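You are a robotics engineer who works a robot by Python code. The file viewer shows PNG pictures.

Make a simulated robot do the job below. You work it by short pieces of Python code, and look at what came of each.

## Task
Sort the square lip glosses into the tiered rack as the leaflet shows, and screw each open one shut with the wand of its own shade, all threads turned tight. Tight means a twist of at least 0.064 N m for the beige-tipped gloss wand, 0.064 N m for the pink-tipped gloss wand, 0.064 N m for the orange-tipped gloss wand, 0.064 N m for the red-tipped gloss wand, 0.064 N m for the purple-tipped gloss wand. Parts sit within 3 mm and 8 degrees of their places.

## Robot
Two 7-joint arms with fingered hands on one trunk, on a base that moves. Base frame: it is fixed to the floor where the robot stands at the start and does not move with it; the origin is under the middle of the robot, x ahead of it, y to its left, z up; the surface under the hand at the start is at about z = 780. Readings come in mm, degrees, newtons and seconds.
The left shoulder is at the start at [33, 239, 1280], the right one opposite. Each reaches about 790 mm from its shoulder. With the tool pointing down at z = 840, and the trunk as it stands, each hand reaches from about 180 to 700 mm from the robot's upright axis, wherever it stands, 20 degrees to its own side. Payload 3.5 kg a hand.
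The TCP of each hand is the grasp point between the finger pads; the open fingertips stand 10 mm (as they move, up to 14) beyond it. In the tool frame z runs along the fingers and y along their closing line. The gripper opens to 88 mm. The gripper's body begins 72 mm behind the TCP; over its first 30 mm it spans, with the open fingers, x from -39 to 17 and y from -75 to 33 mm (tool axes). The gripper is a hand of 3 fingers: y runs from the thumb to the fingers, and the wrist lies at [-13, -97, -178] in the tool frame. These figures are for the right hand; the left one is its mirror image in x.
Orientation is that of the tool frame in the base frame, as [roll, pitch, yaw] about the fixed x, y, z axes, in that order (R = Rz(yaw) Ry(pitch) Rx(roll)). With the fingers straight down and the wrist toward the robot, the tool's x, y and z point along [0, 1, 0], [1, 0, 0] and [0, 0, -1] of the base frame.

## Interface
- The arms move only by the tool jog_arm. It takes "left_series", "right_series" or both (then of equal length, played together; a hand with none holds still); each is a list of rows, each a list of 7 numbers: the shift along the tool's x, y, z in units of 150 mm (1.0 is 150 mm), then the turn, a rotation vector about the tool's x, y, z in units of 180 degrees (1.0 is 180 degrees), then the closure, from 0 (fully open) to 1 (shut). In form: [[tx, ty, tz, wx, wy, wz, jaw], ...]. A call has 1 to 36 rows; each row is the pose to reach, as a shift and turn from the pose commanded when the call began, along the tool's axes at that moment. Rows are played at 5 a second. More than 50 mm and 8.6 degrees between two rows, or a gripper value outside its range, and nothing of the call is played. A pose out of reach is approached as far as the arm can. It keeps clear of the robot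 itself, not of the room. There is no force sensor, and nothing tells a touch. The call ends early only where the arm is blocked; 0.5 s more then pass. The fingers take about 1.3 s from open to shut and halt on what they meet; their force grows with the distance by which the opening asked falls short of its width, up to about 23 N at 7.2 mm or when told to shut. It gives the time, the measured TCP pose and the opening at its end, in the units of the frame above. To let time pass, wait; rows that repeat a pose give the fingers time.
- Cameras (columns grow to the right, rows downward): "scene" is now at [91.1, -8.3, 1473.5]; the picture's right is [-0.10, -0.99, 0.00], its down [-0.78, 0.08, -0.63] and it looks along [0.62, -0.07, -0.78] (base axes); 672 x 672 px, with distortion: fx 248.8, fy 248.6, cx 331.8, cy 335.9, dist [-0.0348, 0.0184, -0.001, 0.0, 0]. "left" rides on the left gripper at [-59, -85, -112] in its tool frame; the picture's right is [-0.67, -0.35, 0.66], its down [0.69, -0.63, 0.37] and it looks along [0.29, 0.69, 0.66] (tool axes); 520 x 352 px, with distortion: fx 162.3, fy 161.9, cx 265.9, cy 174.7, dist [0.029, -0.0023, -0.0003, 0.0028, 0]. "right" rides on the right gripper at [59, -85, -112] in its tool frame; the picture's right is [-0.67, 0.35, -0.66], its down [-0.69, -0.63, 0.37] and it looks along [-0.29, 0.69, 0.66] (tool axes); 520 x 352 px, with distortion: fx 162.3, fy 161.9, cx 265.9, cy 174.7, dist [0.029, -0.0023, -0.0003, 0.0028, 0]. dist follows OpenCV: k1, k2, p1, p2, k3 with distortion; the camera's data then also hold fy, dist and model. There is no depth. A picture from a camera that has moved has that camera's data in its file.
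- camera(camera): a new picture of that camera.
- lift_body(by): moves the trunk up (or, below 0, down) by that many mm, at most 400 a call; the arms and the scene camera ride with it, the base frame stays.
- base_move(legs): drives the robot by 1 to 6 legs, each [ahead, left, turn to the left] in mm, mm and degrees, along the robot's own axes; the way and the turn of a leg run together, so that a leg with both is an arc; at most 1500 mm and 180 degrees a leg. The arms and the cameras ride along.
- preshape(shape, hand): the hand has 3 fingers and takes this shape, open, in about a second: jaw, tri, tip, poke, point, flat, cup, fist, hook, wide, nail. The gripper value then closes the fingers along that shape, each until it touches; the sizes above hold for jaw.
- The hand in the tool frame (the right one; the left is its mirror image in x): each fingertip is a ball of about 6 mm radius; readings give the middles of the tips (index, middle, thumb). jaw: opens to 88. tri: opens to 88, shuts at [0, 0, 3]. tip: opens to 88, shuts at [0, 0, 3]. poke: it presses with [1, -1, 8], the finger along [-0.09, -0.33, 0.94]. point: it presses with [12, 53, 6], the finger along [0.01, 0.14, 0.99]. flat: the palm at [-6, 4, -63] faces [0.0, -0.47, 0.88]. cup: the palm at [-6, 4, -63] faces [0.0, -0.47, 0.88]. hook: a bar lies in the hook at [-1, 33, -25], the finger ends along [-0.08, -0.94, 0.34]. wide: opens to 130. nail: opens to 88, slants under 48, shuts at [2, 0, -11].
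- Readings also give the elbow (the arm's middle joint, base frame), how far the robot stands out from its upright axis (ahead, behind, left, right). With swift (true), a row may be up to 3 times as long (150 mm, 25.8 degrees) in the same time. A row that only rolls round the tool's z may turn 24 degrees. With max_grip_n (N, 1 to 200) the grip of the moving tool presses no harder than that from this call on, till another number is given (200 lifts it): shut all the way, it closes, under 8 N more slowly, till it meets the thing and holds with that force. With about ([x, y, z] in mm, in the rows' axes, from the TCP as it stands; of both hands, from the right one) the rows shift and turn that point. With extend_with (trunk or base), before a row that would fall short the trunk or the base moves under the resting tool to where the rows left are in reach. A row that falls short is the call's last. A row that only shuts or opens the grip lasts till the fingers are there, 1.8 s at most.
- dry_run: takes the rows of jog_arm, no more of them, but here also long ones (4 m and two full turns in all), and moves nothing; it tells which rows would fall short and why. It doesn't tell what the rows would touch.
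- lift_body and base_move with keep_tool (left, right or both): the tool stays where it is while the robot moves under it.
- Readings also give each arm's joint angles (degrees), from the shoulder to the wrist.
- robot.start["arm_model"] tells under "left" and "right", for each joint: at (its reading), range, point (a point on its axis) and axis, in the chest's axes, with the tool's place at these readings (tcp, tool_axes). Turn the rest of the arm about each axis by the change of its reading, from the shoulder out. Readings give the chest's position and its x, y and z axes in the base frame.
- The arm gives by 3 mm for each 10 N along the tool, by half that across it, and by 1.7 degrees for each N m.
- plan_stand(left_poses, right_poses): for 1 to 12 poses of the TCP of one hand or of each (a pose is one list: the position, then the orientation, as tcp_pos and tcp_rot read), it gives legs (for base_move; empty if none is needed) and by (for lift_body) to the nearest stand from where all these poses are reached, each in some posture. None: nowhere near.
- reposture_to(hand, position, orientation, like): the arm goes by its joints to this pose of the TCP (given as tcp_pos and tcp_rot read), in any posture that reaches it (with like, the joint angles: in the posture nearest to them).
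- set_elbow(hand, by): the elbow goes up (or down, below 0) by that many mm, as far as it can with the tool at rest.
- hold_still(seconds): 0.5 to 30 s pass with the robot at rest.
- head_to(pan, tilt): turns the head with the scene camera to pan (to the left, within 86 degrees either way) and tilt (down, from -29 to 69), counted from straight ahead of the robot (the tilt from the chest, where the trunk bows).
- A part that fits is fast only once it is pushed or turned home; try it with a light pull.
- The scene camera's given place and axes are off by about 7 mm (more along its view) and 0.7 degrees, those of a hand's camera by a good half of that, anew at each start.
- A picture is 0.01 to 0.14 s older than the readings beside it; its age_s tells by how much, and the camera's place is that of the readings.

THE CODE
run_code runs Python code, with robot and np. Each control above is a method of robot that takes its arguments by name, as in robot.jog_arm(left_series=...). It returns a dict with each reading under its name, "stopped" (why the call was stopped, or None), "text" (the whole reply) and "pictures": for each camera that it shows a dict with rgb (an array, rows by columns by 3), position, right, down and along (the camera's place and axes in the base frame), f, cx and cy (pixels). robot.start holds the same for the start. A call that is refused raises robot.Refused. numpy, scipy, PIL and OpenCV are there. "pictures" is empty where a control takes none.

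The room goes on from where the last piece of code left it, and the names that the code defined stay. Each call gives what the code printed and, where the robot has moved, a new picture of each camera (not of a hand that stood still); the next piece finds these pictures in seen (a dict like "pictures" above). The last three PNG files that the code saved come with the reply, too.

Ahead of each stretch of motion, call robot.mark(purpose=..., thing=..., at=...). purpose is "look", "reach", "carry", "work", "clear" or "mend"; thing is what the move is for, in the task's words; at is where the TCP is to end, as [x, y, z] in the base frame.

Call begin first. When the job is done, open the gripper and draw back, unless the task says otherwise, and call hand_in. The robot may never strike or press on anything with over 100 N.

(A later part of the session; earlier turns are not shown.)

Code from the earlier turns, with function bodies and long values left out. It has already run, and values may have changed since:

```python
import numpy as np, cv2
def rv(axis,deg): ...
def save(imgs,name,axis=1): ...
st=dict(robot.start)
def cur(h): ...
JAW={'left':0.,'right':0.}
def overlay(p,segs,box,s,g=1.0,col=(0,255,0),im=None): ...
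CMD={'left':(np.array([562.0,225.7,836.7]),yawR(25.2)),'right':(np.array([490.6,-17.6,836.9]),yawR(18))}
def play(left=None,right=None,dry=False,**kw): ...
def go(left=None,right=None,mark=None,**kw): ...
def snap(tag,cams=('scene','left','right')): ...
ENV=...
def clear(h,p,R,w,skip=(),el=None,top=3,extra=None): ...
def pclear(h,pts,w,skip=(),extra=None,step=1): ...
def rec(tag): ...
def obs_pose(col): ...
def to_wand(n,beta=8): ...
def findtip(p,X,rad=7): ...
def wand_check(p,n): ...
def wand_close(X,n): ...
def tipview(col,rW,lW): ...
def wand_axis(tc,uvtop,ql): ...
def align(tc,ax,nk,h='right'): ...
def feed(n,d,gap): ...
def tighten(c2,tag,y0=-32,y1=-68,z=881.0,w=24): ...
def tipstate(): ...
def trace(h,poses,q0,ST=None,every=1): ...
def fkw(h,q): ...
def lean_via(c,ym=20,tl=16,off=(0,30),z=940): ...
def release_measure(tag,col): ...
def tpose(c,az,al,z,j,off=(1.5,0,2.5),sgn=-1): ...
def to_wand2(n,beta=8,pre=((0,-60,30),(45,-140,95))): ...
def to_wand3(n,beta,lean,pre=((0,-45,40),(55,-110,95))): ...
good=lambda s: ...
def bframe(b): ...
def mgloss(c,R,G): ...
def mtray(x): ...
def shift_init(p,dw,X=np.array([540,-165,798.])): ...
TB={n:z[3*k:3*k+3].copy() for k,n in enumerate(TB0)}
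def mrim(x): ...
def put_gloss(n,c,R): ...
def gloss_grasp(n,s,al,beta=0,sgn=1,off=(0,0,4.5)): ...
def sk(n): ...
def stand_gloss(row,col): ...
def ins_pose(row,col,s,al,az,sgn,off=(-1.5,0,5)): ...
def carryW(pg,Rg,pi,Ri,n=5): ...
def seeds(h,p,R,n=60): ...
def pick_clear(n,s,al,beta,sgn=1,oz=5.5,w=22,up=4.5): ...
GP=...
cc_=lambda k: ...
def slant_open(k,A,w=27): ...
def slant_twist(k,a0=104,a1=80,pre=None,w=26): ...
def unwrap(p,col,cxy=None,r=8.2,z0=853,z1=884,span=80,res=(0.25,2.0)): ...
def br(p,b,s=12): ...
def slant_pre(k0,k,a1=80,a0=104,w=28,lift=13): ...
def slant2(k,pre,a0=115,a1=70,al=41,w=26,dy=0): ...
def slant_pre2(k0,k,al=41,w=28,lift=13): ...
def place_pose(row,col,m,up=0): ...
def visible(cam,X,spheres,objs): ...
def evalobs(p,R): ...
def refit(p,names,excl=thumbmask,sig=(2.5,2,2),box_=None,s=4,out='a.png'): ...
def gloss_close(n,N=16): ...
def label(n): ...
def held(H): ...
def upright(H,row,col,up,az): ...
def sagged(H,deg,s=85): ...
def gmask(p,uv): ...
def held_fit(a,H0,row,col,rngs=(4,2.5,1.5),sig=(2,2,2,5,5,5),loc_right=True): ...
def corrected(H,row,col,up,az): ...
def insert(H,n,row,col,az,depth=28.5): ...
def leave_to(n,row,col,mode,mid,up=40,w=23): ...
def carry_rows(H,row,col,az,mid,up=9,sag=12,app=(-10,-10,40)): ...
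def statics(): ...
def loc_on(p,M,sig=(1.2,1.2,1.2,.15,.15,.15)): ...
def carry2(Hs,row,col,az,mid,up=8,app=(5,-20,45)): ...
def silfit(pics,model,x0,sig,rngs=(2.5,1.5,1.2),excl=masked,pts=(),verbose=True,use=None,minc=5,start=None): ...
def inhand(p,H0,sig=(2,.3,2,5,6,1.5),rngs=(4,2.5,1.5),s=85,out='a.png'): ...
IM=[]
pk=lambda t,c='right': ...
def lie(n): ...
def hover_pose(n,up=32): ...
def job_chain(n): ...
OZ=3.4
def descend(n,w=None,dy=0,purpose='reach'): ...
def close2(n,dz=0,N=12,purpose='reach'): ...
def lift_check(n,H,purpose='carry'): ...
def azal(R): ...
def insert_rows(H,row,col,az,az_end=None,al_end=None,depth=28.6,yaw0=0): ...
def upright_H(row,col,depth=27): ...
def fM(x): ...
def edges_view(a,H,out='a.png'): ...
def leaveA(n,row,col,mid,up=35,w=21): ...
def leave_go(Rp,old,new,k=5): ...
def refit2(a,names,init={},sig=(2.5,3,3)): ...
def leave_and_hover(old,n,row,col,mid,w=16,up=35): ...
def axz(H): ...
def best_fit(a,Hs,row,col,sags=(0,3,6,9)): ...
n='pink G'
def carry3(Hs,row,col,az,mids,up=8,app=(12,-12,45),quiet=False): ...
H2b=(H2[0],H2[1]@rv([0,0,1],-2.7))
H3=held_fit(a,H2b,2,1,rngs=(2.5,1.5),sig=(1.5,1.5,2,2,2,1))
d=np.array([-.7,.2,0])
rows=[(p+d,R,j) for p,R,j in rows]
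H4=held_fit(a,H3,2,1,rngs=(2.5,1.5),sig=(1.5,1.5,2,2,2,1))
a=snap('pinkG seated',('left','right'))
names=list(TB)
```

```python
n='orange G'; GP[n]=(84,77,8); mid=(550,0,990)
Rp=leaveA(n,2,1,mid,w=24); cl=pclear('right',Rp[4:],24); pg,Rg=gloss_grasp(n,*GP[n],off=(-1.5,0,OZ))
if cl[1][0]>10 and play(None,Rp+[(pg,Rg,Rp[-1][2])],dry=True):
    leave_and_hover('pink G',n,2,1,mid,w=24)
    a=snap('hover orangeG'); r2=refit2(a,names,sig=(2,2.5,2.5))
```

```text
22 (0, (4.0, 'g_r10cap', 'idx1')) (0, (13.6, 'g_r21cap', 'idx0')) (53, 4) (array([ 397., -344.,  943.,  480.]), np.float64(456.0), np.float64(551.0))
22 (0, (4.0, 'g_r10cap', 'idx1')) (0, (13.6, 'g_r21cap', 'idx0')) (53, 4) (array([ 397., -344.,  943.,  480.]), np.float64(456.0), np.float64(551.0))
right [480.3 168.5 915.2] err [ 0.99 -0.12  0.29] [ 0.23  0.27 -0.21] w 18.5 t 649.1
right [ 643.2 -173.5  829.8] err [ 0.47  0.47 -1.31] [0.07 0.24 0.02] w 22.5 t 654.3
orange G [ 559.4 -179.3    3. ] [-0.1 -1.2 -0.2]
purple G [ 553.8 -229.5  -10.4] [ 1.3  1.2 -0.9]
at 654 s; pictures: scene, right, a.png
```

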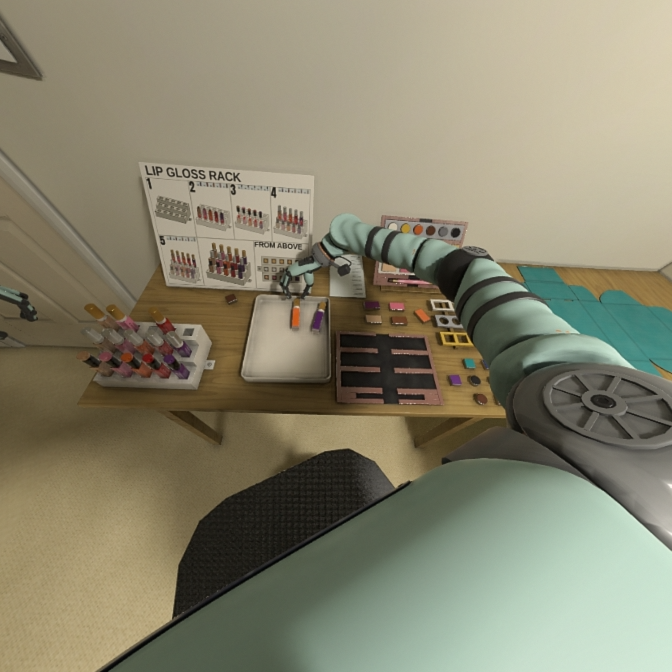

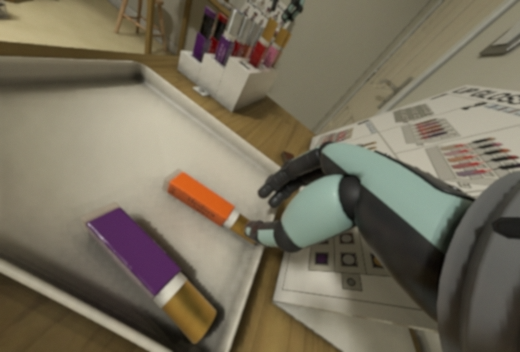

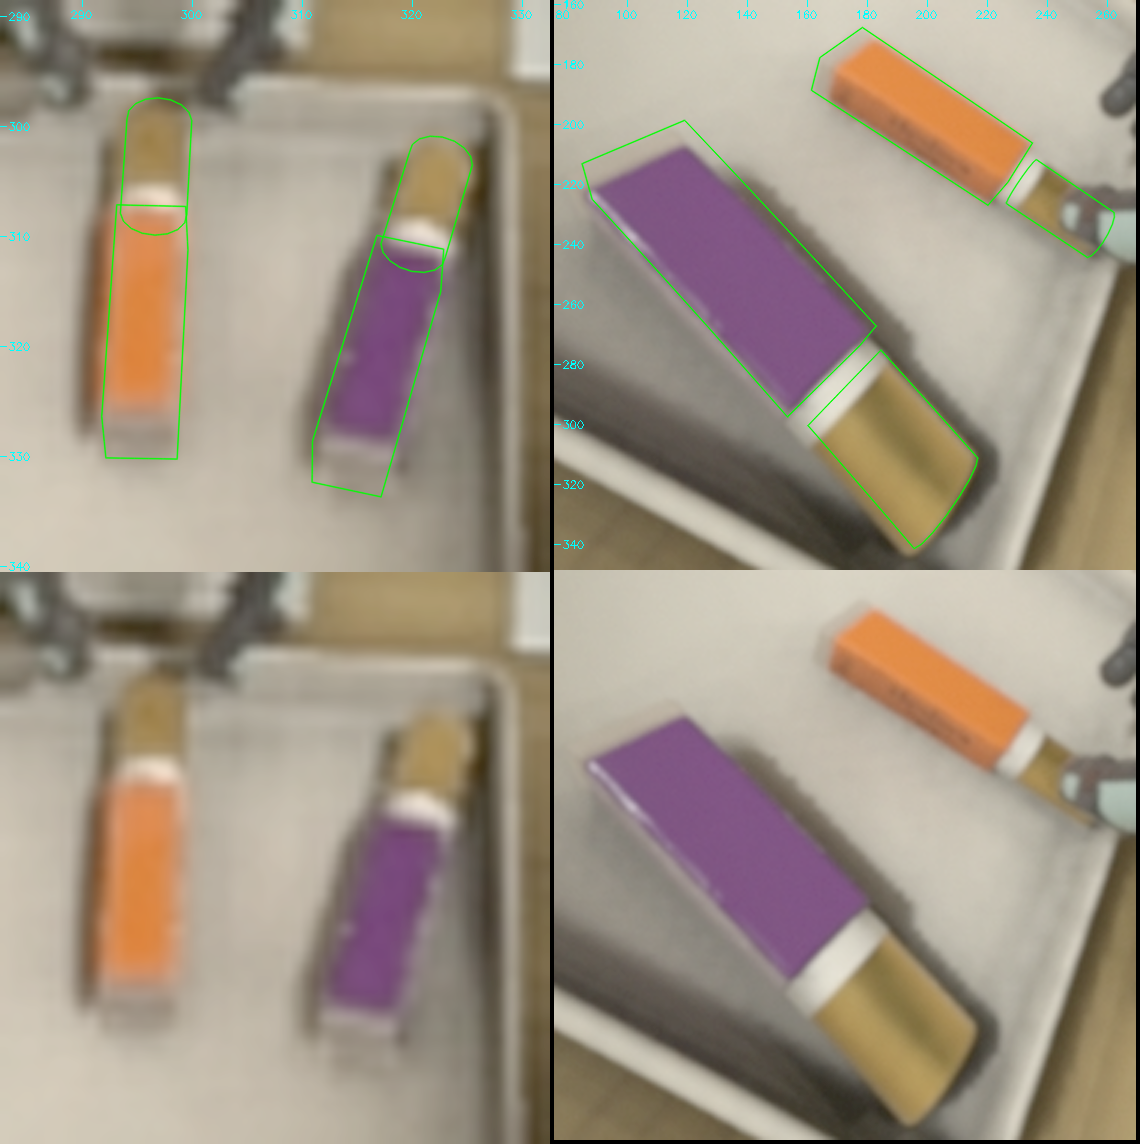

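```python
TB.update(r2); TB['orange G']=TB['orange G']+[0,.4,0]
for nm in names: put_gloss(nm,*lie(nm))
GP[n]=(83,77,8); g=descend(n)
```

```text
[(2.2, 'trayfloor', 'th0'), (5.6, 'trayB', 'mid1'), (6.1, 'table', 'th0')]
right [ 640.4 -173.4  797.4] err [-0.96  2.01  0.5 ] [-0.02  0.13 -0.22] w 22.7 t 655.8
off target [-1.2  1.7  1.3] [[4.5, 16.8, 2.8], [-9.5, 18.3, 1.9], [0.7, -18.7, 3.5]]
cam shift (array([-0.2, -1.6,  0.5]), array([-0.04,  0.  ,  0.07]), 109) cap in tool [-3.3 -0.4  4.8]
at 656 s; pictures: scene, right, a.png
```

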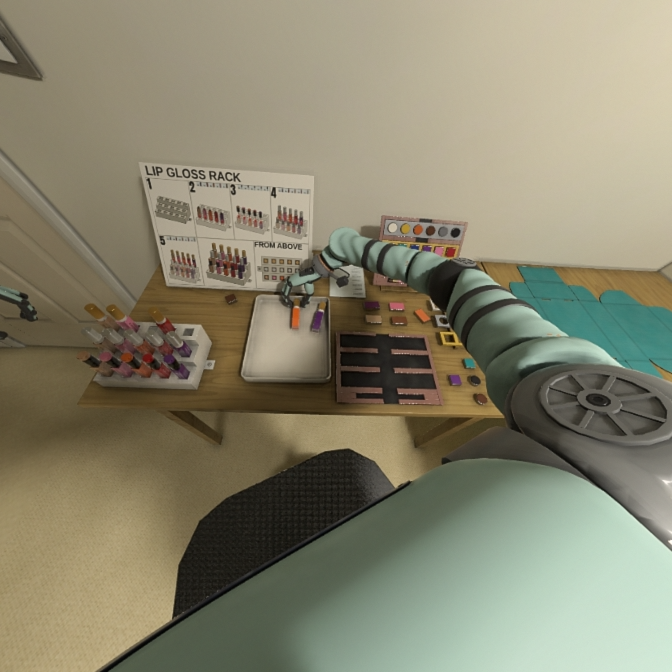

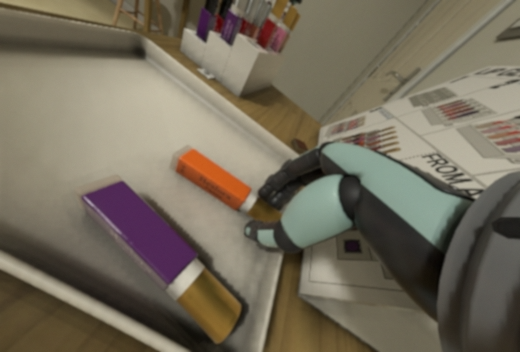

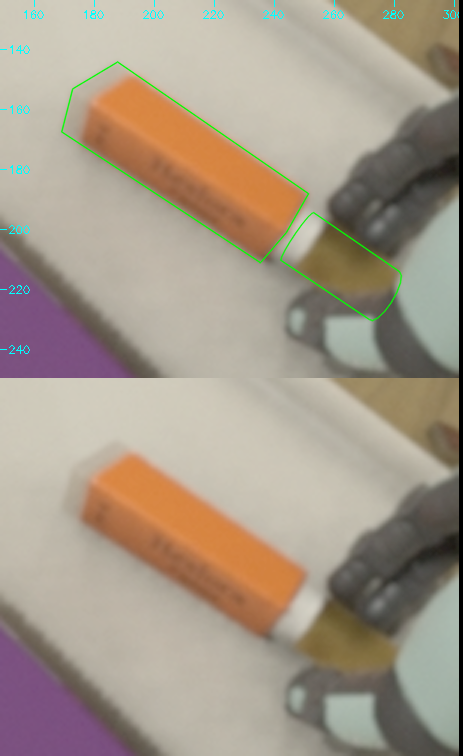

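```python
p0,R0=CMD['right']; go(right=[(p0+[1,-.5,-1.2],R0,JAW['right']),(p0+[1,-.5,-1.2],R0,1.)],mark=('reach',label(n)),max_grip_n=12); print(st['right_fingertips'])
T,R=cur('right'); c,Rb=lie(n); Hk=(R.T@(c-T),R.T@Rb); print('kinematic axis z',axz(Hk))
p=snap(n+' closed',('right',))['right']; IM.clear(); H=inhand(p,Hk,sig=(1.5,.3,2,2,2,2.5),rngs=(3,2,1.5))
if min(axz(H),axz(Hk))<4.5:
    H1=lift_check(n,H if axz(H)<4.5 else Hk); print(st['right_fingertips'])
```

```text
right [ 641.6 -175.8  796.2] err [-0.76  0.11  0.5 ] [-0.12  0.12 -0.2 ] w 12.8 t 656.9
[[5.5, 12.3, 3.7], [-10.7, 12.1, 2.1], [0.5, -12.5, 1.8]]
kinematic axis z 3.4629249482516107
orange G closed grip point in tool [-2.9  0.   4.2] axis z at x=-2: 4.4 alpha 77.1 turn [-2.6  0.2  0.7] tips 24.7
right [ 642.5 -174.7  820.1] err [ 0.14  1.21 -0.6 ] [-0.02  0.13 -0.22] w 11.4 t 658.1
orange G up grip point in tool [-2.8 -1.2  5. ] axis z at x=-2: 5.3 alpha 70.7 turn [ 1.  -2.4  0.1] tips 26.6
[[5.5, 12.3, 3.7], [-8.9, 12.0, 3.0], [0.1, -14.4, 2.6]]
at 658 s; pictures: scene, right, a.png
```

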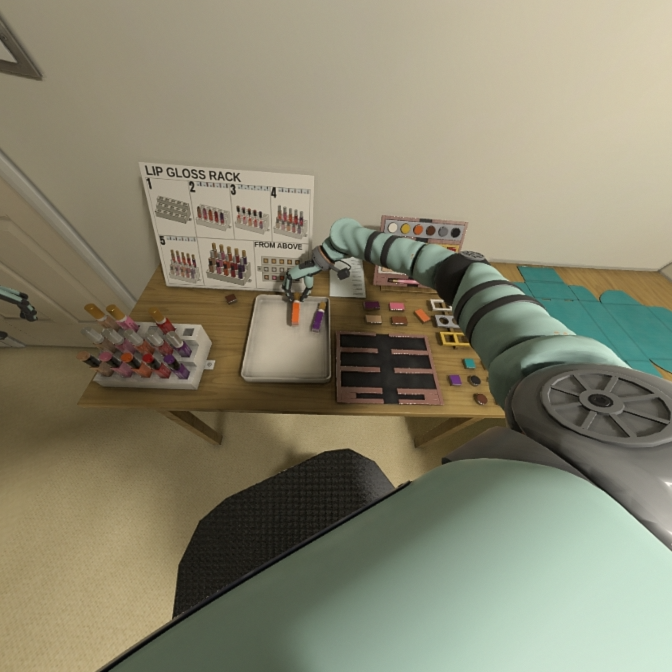

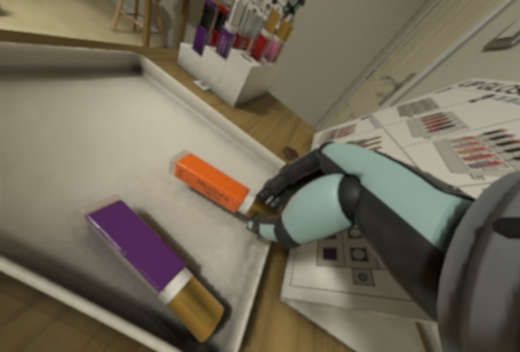

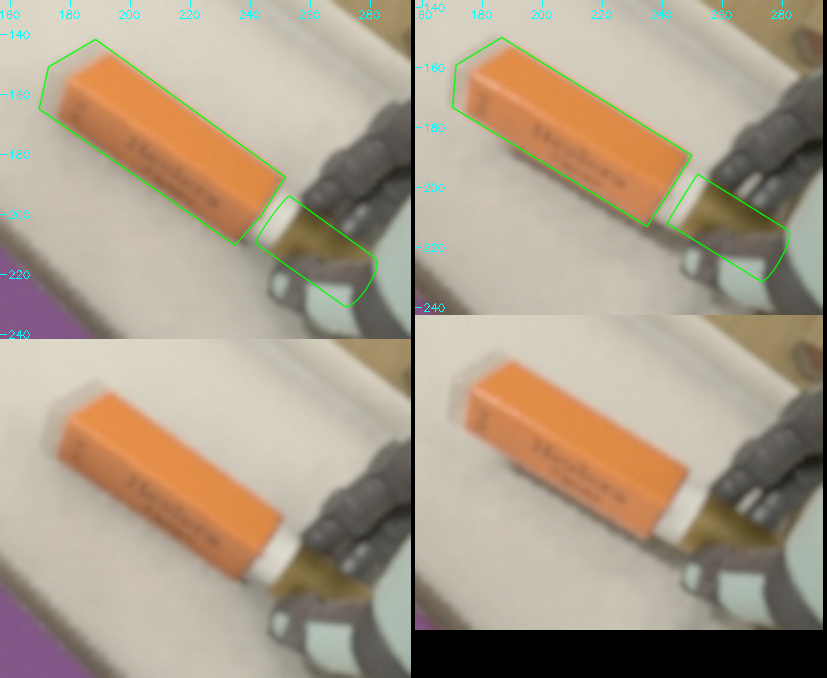

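```python
Hs=sagged(H1,3); print(upright(Hs,2,2,8,7)[0],azal(upright(Hs,2,2,8,7)[1]))
for mids,app in (([(590,-80,935,.55),(540,70,1000,.95)],(18,-3,42)),([(590,-80,940,.55),(545,75,1010,.95)],(20,0,48))):
    Rp,okk=carry3(Hs,2,2,7,mids,app=app)
p_,R_=upright(Hs,2,2,-28,7); print(clear('right',p_,R_,14,top=4),clear('right',p_,R_,20,top=4))
```

```text
[480.06 130.63 950.41] (np.float64(7.353022778312955), np.float64(67.74086511172669))
23 held (13, (13.6, 'g_r23cap', 'held')) (4, (4.1, 'tier2', 'held')) (91, 21) True
23 held (13, (17.9, 'g_r23cap', 'held')) (4, (4.1, 'tier2', 'held')) (91, 21) True
[(1.4, 'g_r11cap', 'idx1'), (6.2, 'g_r21cap', 'mid0'), (8.9, 'g_r13cap', 'th1'), (10.7, 'g_r23cap', 'th0')] [(0.5, 'g_r11cap', 'idx1'), (4.0, 'g_r21cap', 'mid0'), (7.9, 'g_r23cap', 'th0'), (8.6, 'g_r13cap', 'th1')]
at 658 s; pictures: scene
```

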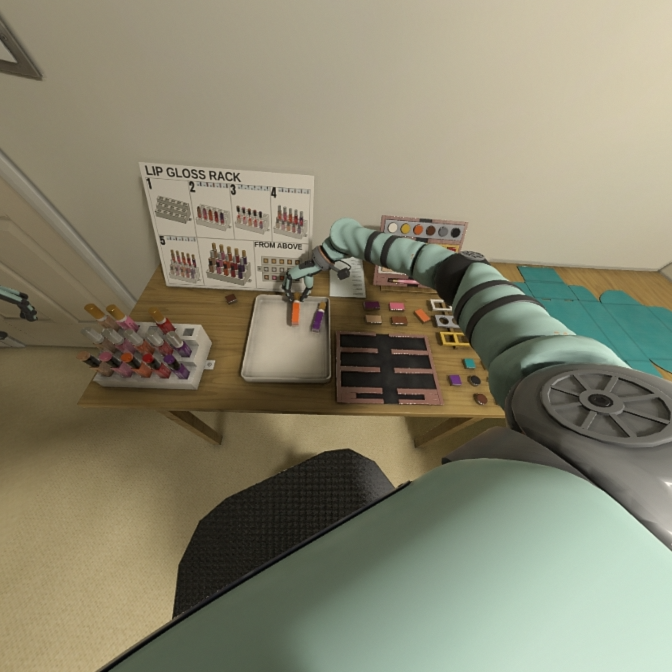

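```python
assert okk
go(right=Rp,mark=('carry',label(n),upright(Hs,2,2,-28,7)[0]))
a=snap('orangeG over',('left','right')); H2=best_fit(a,Hs,2,2,sags=(-3,0,3,6)); print(st['right_fingertips'],st['right_elbow'])
```

```text
right [480.9 131.8 950.4] err [ 0.84  1.17 -0.01] [-0.11  0.11  0.28] w 11.9 t 663.5
-3 105 n [37, 60] rms 0.48 foot-hole [ 1.37 -0.6   7.41] lean [-0.6  1.7] yaw 6.3 alpha 67.3
0 106 n [37, 60] rms 0.47 foot-hole [ 1.4  -0.6   7.41] lean [-0.6  1.7] yaw 6.3 alpha 67.2
3 105 n [37, 60] rms 0.48 foot-hole [ 1.42 -0.6   7.41] lean [-0.7  1.7] yaw 6.3 alpha 67.2
6 103 n [36, 60] rms 0.49 foot-hole [ 1.41 -0.64  7.41] lean [-0.7  1.7] yaw 6.3 alpha 67.2
loc left [ 0.12  0.01 -0.05  0.03  0.03  0.05] 45 0.71
loc right [-1.12 -0.23 -0.22 -0.06 -0.06  0.02] 8 0.78
[-0.13 -0.18 -0.03  0.01  0.04  3.07] sd [0.34 0.27 0.2  0.34 0.41 1.53] n [38, 60] rms 0.41
foot-hole [ 1.33 -0.71  7.38] lean [-0.7  1.7] yaw 9.4 alpha 67.2
[[5.2, 10.6, 3.0], [-10.6, 11.9, 3.2], [-0.5, -12.7, 2.2]] [431.4, -251.9, 1090.2]
at 664 s; pictures: scene, right, a.png, b.png
```

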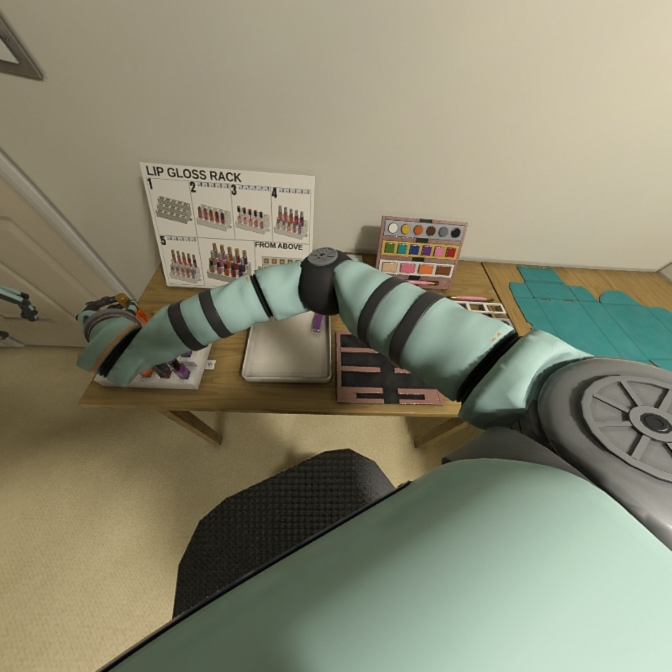

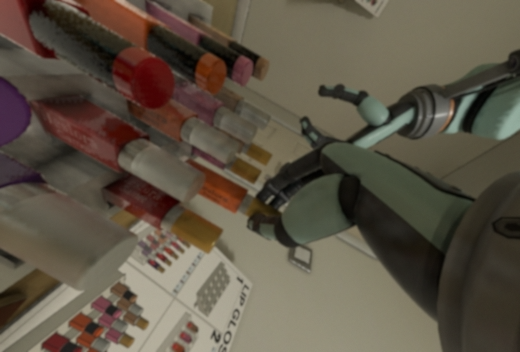

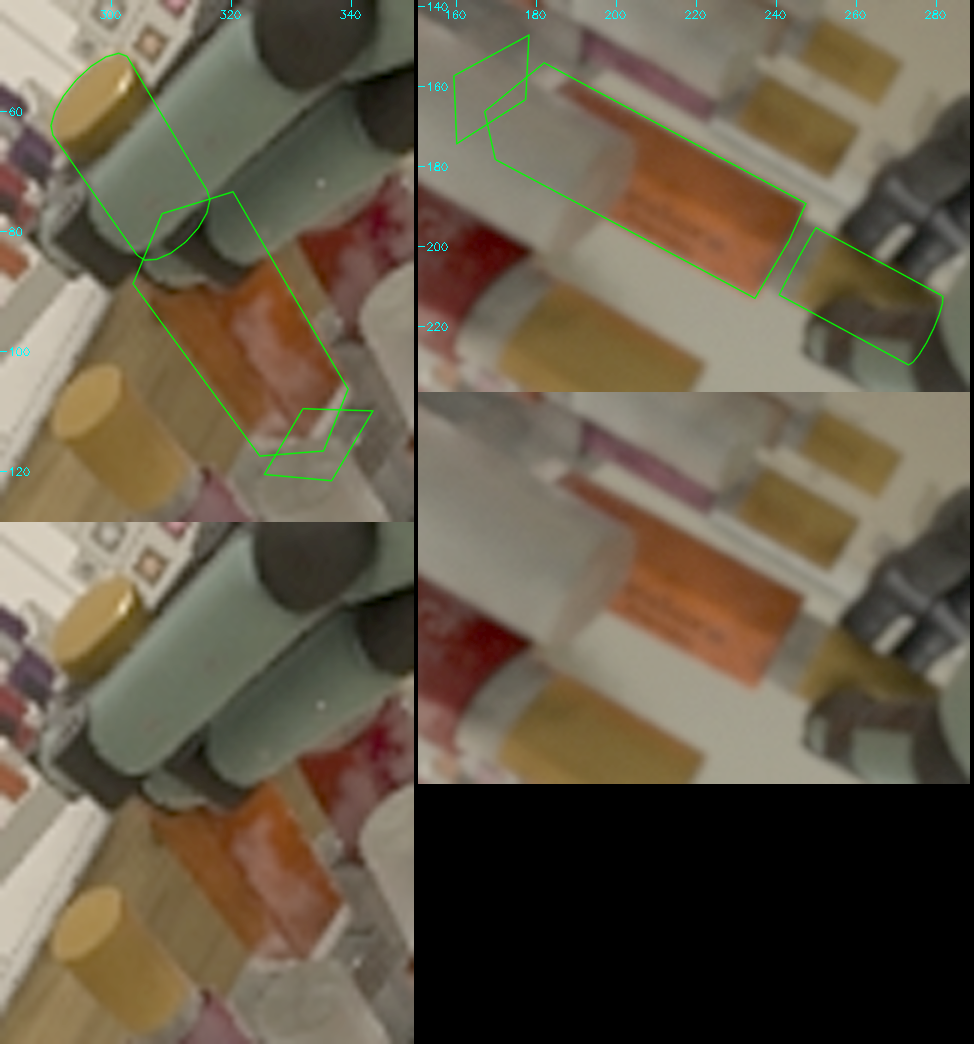

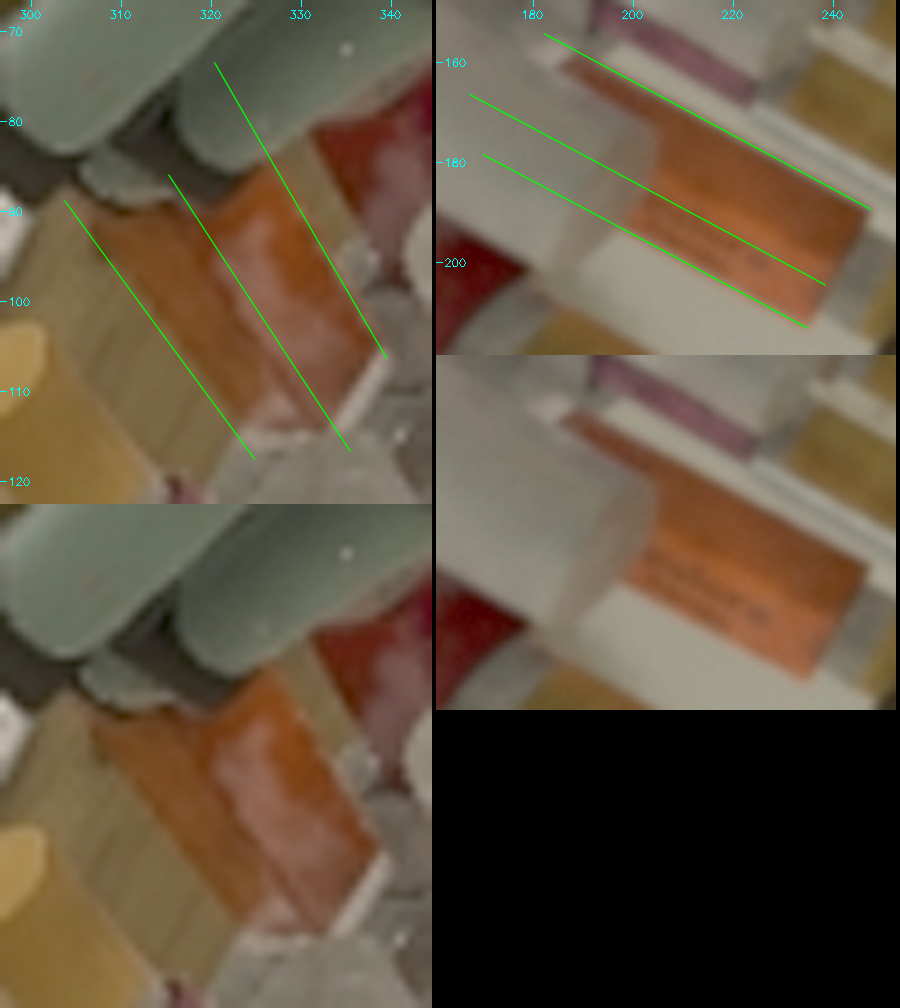

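```python
H2b=(H2[0],H2[1]@rv([0,0,1],-7)); edges_view(a,H2b,'b.png')
rows=insert_rows(H2b,2,2,7,7,61,27.5); print(rows[0][0]-CMD['right'][0], play(None,rows,dry=True))
go(right=[rows[0],(rows[1][0]-[0,0,.5],rows[1][1],1)],mark=('carry',label(n),rows[-1][0]))
a=snap('orangeG +2.5',('left','right')); H3=held_fit(a,H2b,2,2,rngs=(2.5,1.5),sig=(1.5,1.5,2,2,2,1)); print(st['right_fingertips'], (H3[0]-H2b[0]).round(1))
```

```text
az,alpha [ 5.7 67.3] -> [ 7. 61.] clear (9, (6.8, 'g_r21cap', 'mid0')) open [(4.4, 'g_r21cap', 'mid0'), (6.5, 'g_r11cap', 'idx1')]
[-0.3  -1.54 -2.28] True
right [479.4 128.7 946.3] err [-0.35 -0.39  0.67] [0.16 0.17 0.04] w 11.9 t 664.2
loc left [ 0.03  0.05 -0.12  0.03  0.03  0.08] 42 0.69
loc right [ 0.59  0.36  0.1   0.01  0.03 -0.  ] 8 0.54
[-0.04  1.51 -0.02 -0.72  0.11  0.45] sd [0.29 0.23 0.21 0.27 0.32 0.96] n [33, 69] rms 0.39
foot-hole [-1.49 -0.76  3.15] lean [0.2 0.5] yaw 0.2 alpha 67.3
[[5.2, 10.6, 3.0], [-10.6, 11.9, 3.2], [-0.5, -12.7, 2.2]] [ 0.1  0.5 -0.1]
at 664 s; pictures: scene, right, b.png, a.png
```

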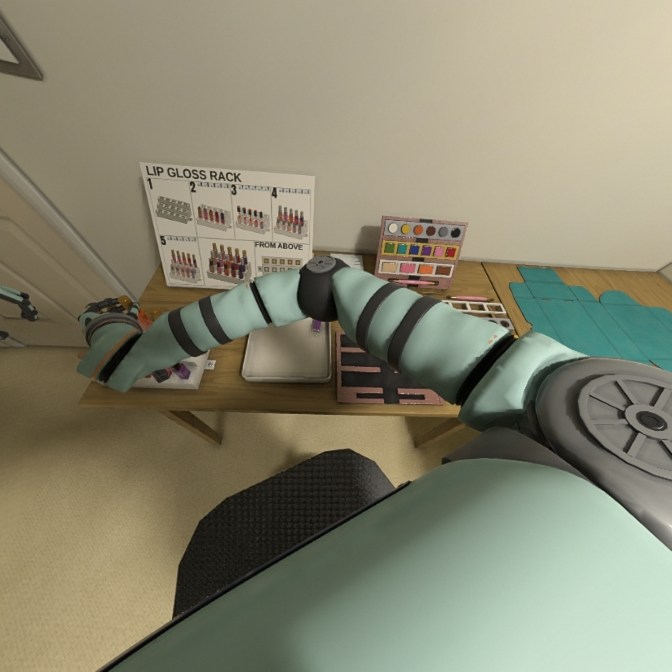

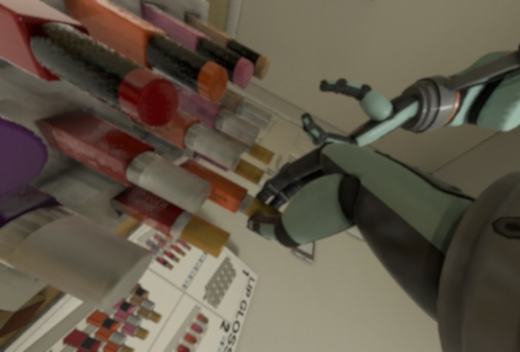

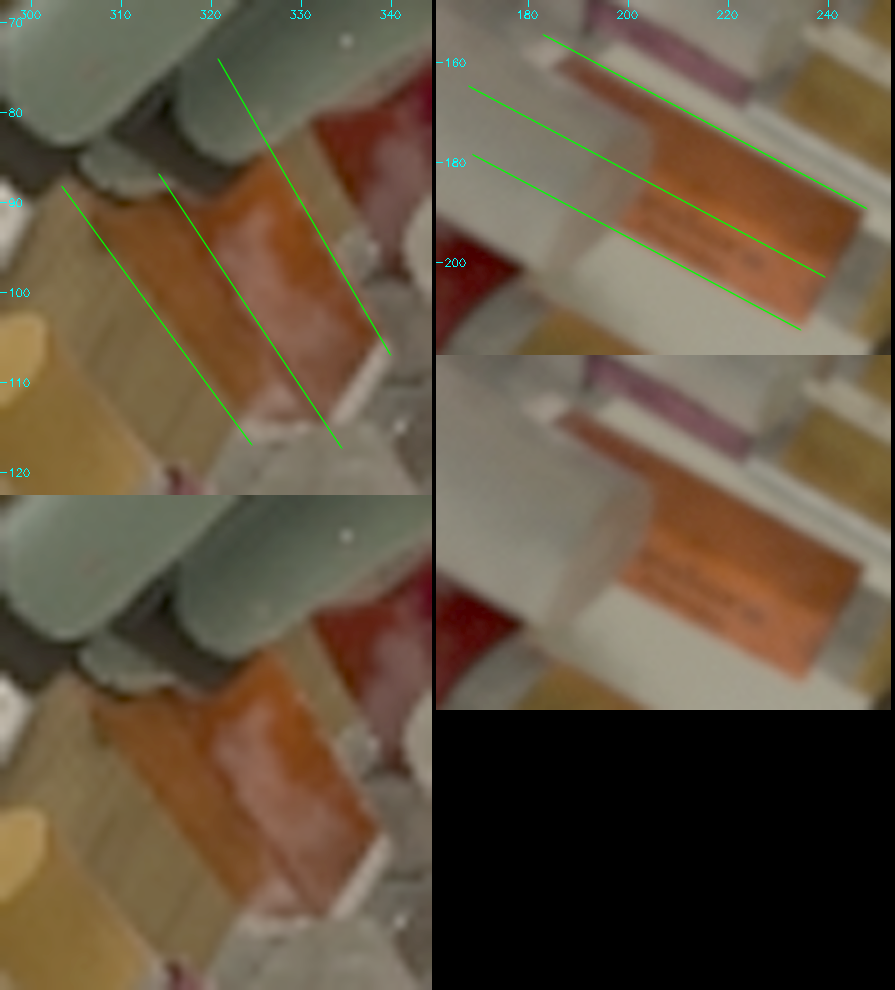

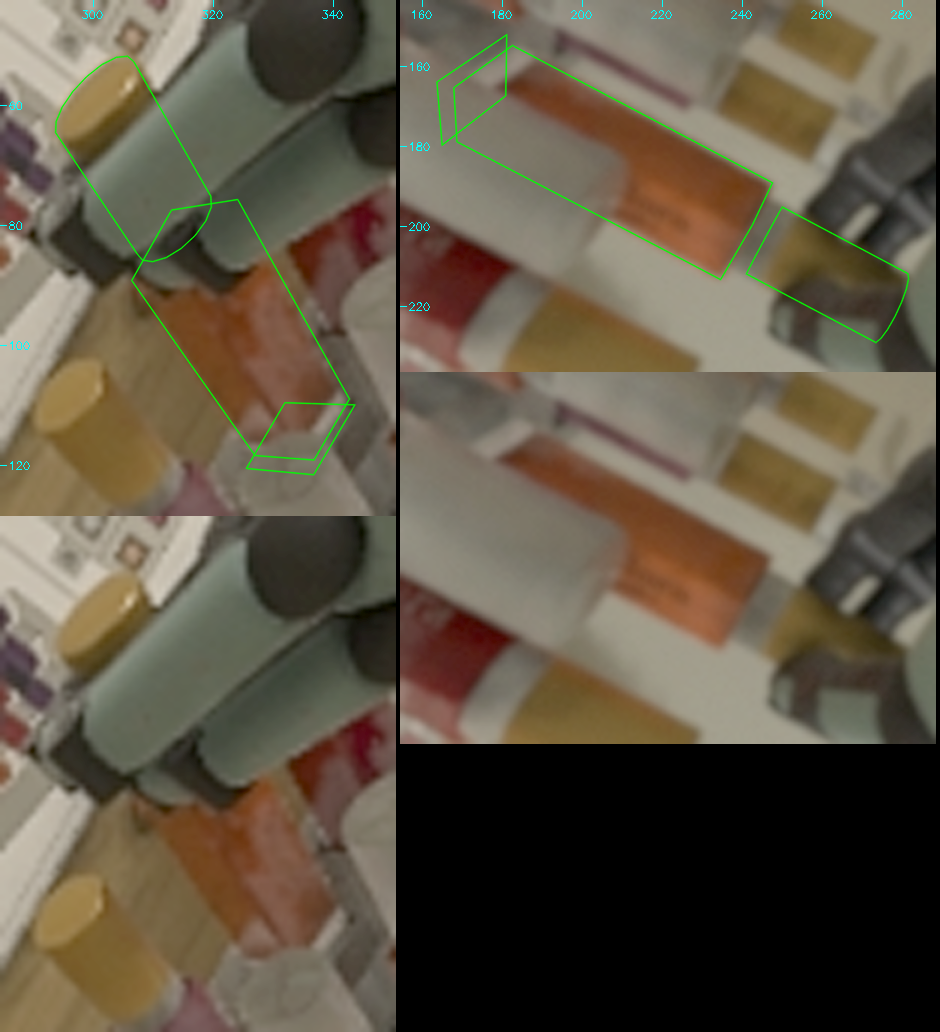

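```python
d=np.array([.9,.4,0]); rows=[(p+d,R,j) for p,R,j in rows]
go(right=[(rows[2][0]+[0,0,1.5],rows[2][1],1),(rows[2][0]-[0,0,1],rows[2][1],1),(rows[3][0]-[0,0,.5],rows[3][1],1)],mark=('carry',label(n),rows[-1][0]))
a=snap('orangeG -4',('left','right')); H4=held_fit(a,H3,2,2,rngs=(2.5,1.5),sig=(1.5,1.5,2,2,2,1)); print(st['right_fingertips'], (H4[0]-H3[0]).round(1))
```

```text
right [481.  130.6 938.9] err [0.35 1.11 0.27] [0.05 0.06 0.06] w 11.8 t 665.3
loc left [ 0.07  0.03 -0.11  0.03  0.04  0.06] 41 0.7
loc right [-0.03  0.21 -0.21 -0.14 -0.02  0.01] 14 0.59
[-0.27 -1.52 -0.75 -0.29 -0.63  0.28] sd [0.34 0.27 0.22 0.34 0.42 0.98] n [27, 51] rms 0.38
foot-hole [ 0.95 -0.98 -4.98] lean [-0.6  0.9] yaw 0.5 alpha 66.7
[[5.2, 10.6, 3.0], [-10.6, 11.9, 3.2], [-0.5, -12.7, 2.2]] [ 0.5 -2.   0.7]
at 665 s; pictures: scene, right, a.png
```

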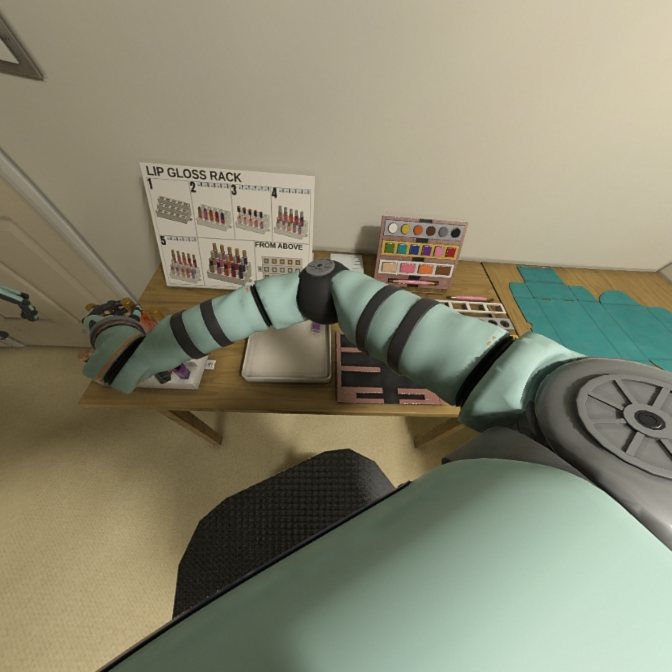

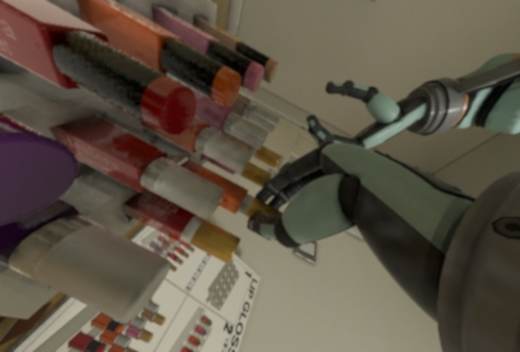

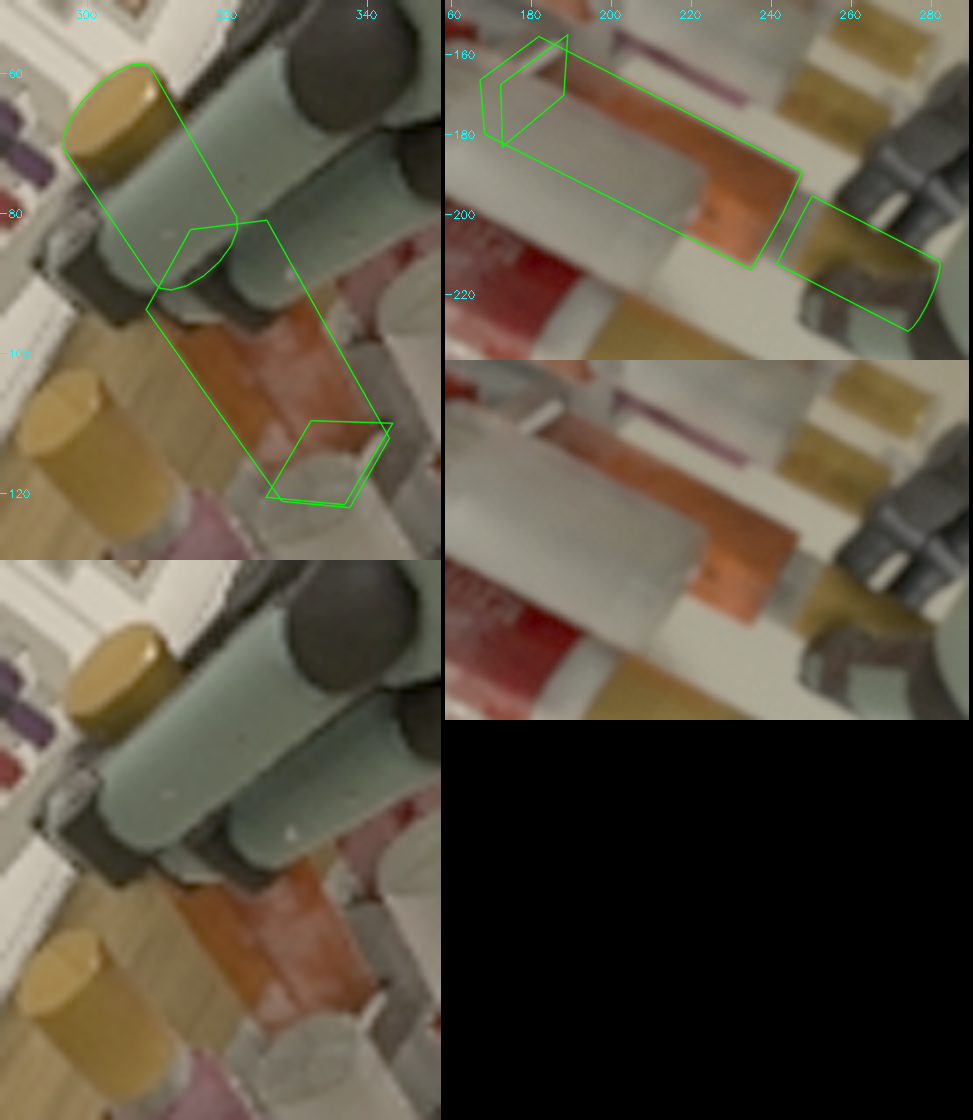

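```python
go(right=rows[4:],mark=('carry',label(n),rows[-1][0]))
a=snap('orangeG seated',('left','right')); H5=held_fit(a,upright_H(2,2),2,2,sig=(1.5,1.5,2,3,3,2),loc_right=False); print(st['right_fingertips'])
TB.pop('orange G',None); names=list(TB)
for s_,be,dz,dy,w in ((85,0,0,1,20),(85,-8,7,2,16),(50,0,5,1.5,24),(46,0,5,1.5,24),(50,-5,5,1.5,24)):
    pg,Rg=gloss_grasp('purple G',s_,76,be,off=(-1.5,0,OZ)); print(s_,be,dz,dy,w,pg.round(),clear('right',pg+[0,dy,dz],Rg,w,top=3))
```

```text
right [482.5 130.2 915.9] err [ 1.82  0.83 -0.3 ] [-0.28  0.26 -0.19] w 11.8 t 666.8
loc left [ 0.11  0.08 -0.04  0.02  0.03  0.06] 42 0.68
[-0.07  0.82  1.16 -0.54  0.61 -0.14] sd [0.47 0.4  0.75 1.51 2.1  1.99] n [16, 5] rms 0.48
foot-hole [ -0.98   0.02 -25.83] lean [0.6 0.5] yaw -0.1 alpha 61.4
[[5.2, 10.6, 3.0], [-10.6, 11.9, 3.2], [-0.5, -12.7, 2.2]]
85 0 0 1 20 [ 637. -245.  796.] [(-4.0, 'trayR', 'th0'), (0.7, 'g_purple Gcap', 'th0'), (1.7, 'trayfloor', 'mid0')]
85 -8 7 2 16 [ 637. -244.  796.] [(1.4, 'g_purple Gcap', 'th0'), (3.2, 'trayR', 'th0'), (6.2, 'trayB', 'mid1')]
50 0 5 1.5 24 [ 602. -238.  796.] [(1.9, 'g_purple G', 'th0'), (3.4, 'trayR', 'th0'), (6.7, 'trayfloor', 'mid0')]
46 0 5 1.5 24 [ 598. -238.  796.] [(1.9, 'g_purple G', 'th0'), (4.1, 'trayR', 'th0'), (6.7, 'trayfloor', 'mid0')]
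50 -5 5 1.5 24 [ 602. -238.  796.] [(1.7, 'g_purple G', 'th0'), (4.9, 'trayR', 'th0'), (5.1, 'trayfloor', 'mid0')]
at 667 s; pictures: scene, right, a.png
```

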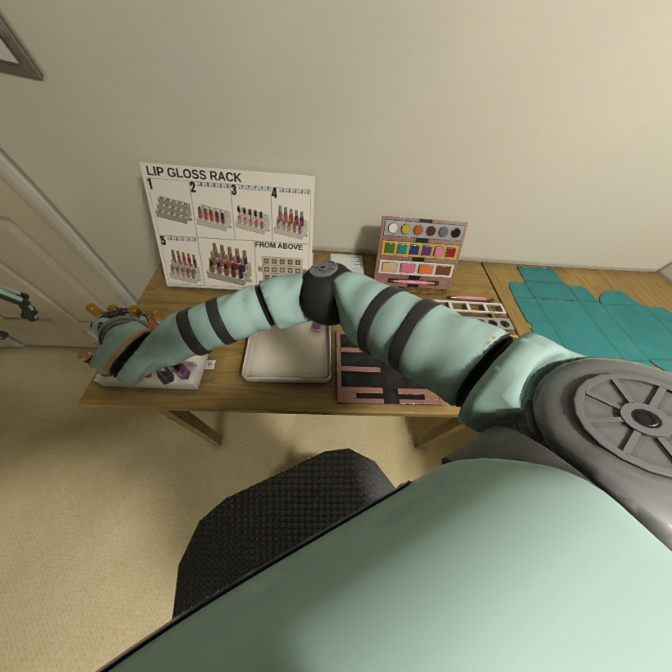

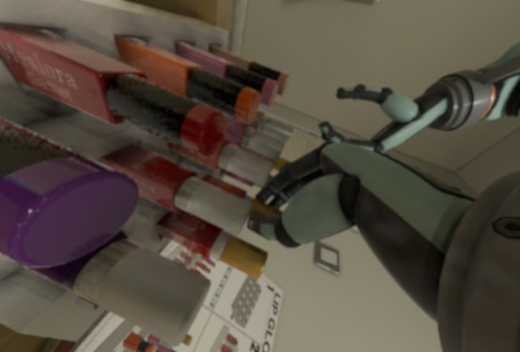

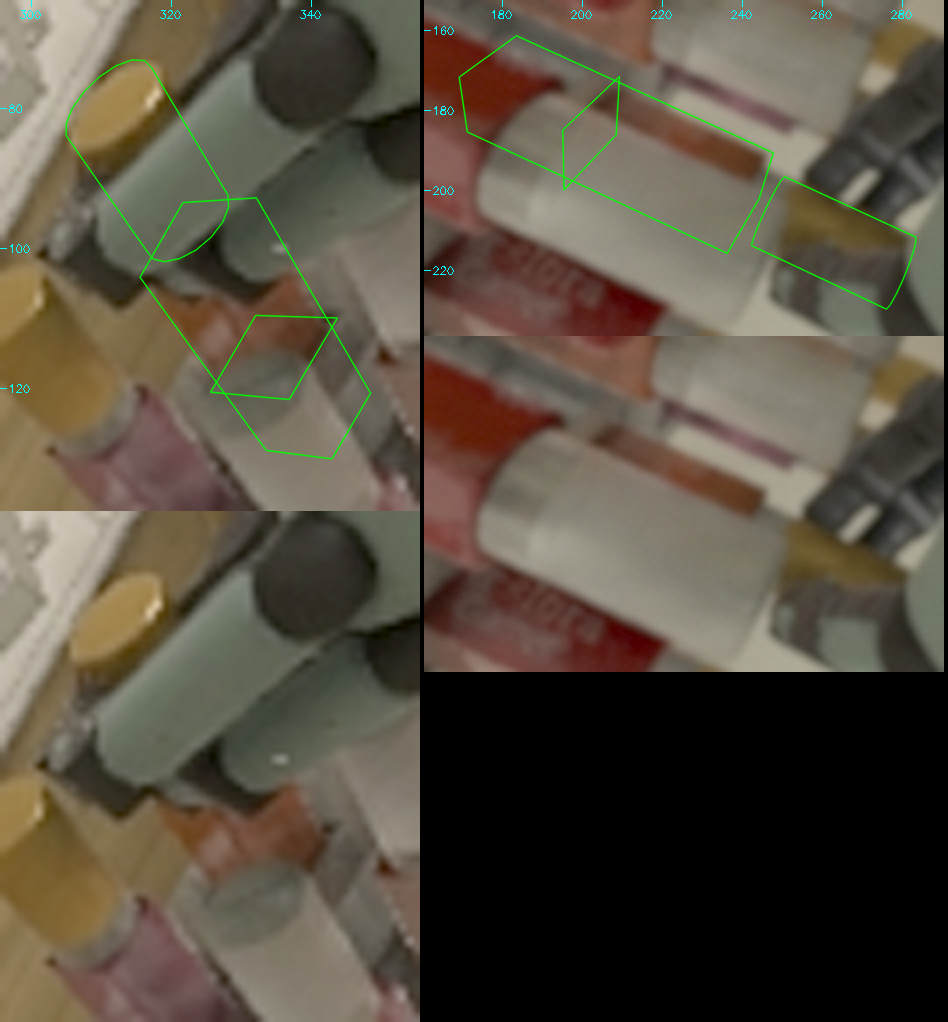

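```python
n='purple G'; real=TB[n].copy()
def virt(b,s,hd):
    q=b[:2]+s*np.array([np.cos(np.radians(b[2])),np.sin(np.radians(b[2]))]); return np.r_[q-s*np.array([np.cos(np.radians(hd)),np.sin(np.radians(hd))]),hd]
TB[n]=virt(real,50,-2); GP[n]=(50,76,1); mid=(540,-40,985)
Rp=leaveA(n,2,2,mid,w=24); cl=pclear('right',Rp[4:],24); pg,Rg=gloss_grasp(n,*GP[n],off=(-1.5,0,OZ))
if cl[1][0]>10 and play(None,Rp+[(pg,Rg,Rp[-1][2])],dry=True):
    leave_and_hover('orange G',n,2,2,mid,w=24)
    TB[n]=real.copy(); a=snap('hover purpleG'); r2=refit2(a,names,sig=(2,2,2))
    wl=[(ENV[k][1]+ENV[k][2]@[-125,0,11.5],ENV[k][1]+ENV[k][2]@[125,0,11.5]) for k in ('trayR',)]
    ws=[(wl[0][0]+(wl[0][1]-wl[0][0])*t+[0,dy,0],wl[0][0]+(wl[0][1]-wl[0][0])*(t+.05)+[0,dy,0]) for t in np.arange(.3,1,.05) for dy in (1.8,-1.8)]
    save([overlay(a['right'],ws,(120,150,320,320),4,.6),overlay(a['scene'],ws,(295,285,345,350),10,.6)],'b.png')
```

```text
22 (0, (3.8, 'g_r21cap', 'mid0')) (0, (14.3, 'g_r22cap', 'idx0')) (92, 3) (array([ 391., -409.,  909.,  487.]), np.float64(422.0), np.float64(510.0))
22 (0, (3.8, 'g_r21cap', 'mid0')) (0, (14.3, 'g_r22cap', 'idx0')) (92, 3) (array([ 391., -409.,  909.,  487.]), np.float64(422.0), np.float64(510.0))
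right [482.5 130.  915.9] err [ 1.82  0.63 -0.3 ] [-0.14  0.38 -0.33] w 17.0 t 668.0
right [ 601.7 -237.7  829.3] err [-0.68  0.84 -1.86] [ 0.26 -0.21  0.09] w 22.0 t 673.3
purple G [ 553.3 -230.9   -9.5] [-0.6 -1.4  1. ]
at 673 s; pictures: scene, right, a.png, b.png
```

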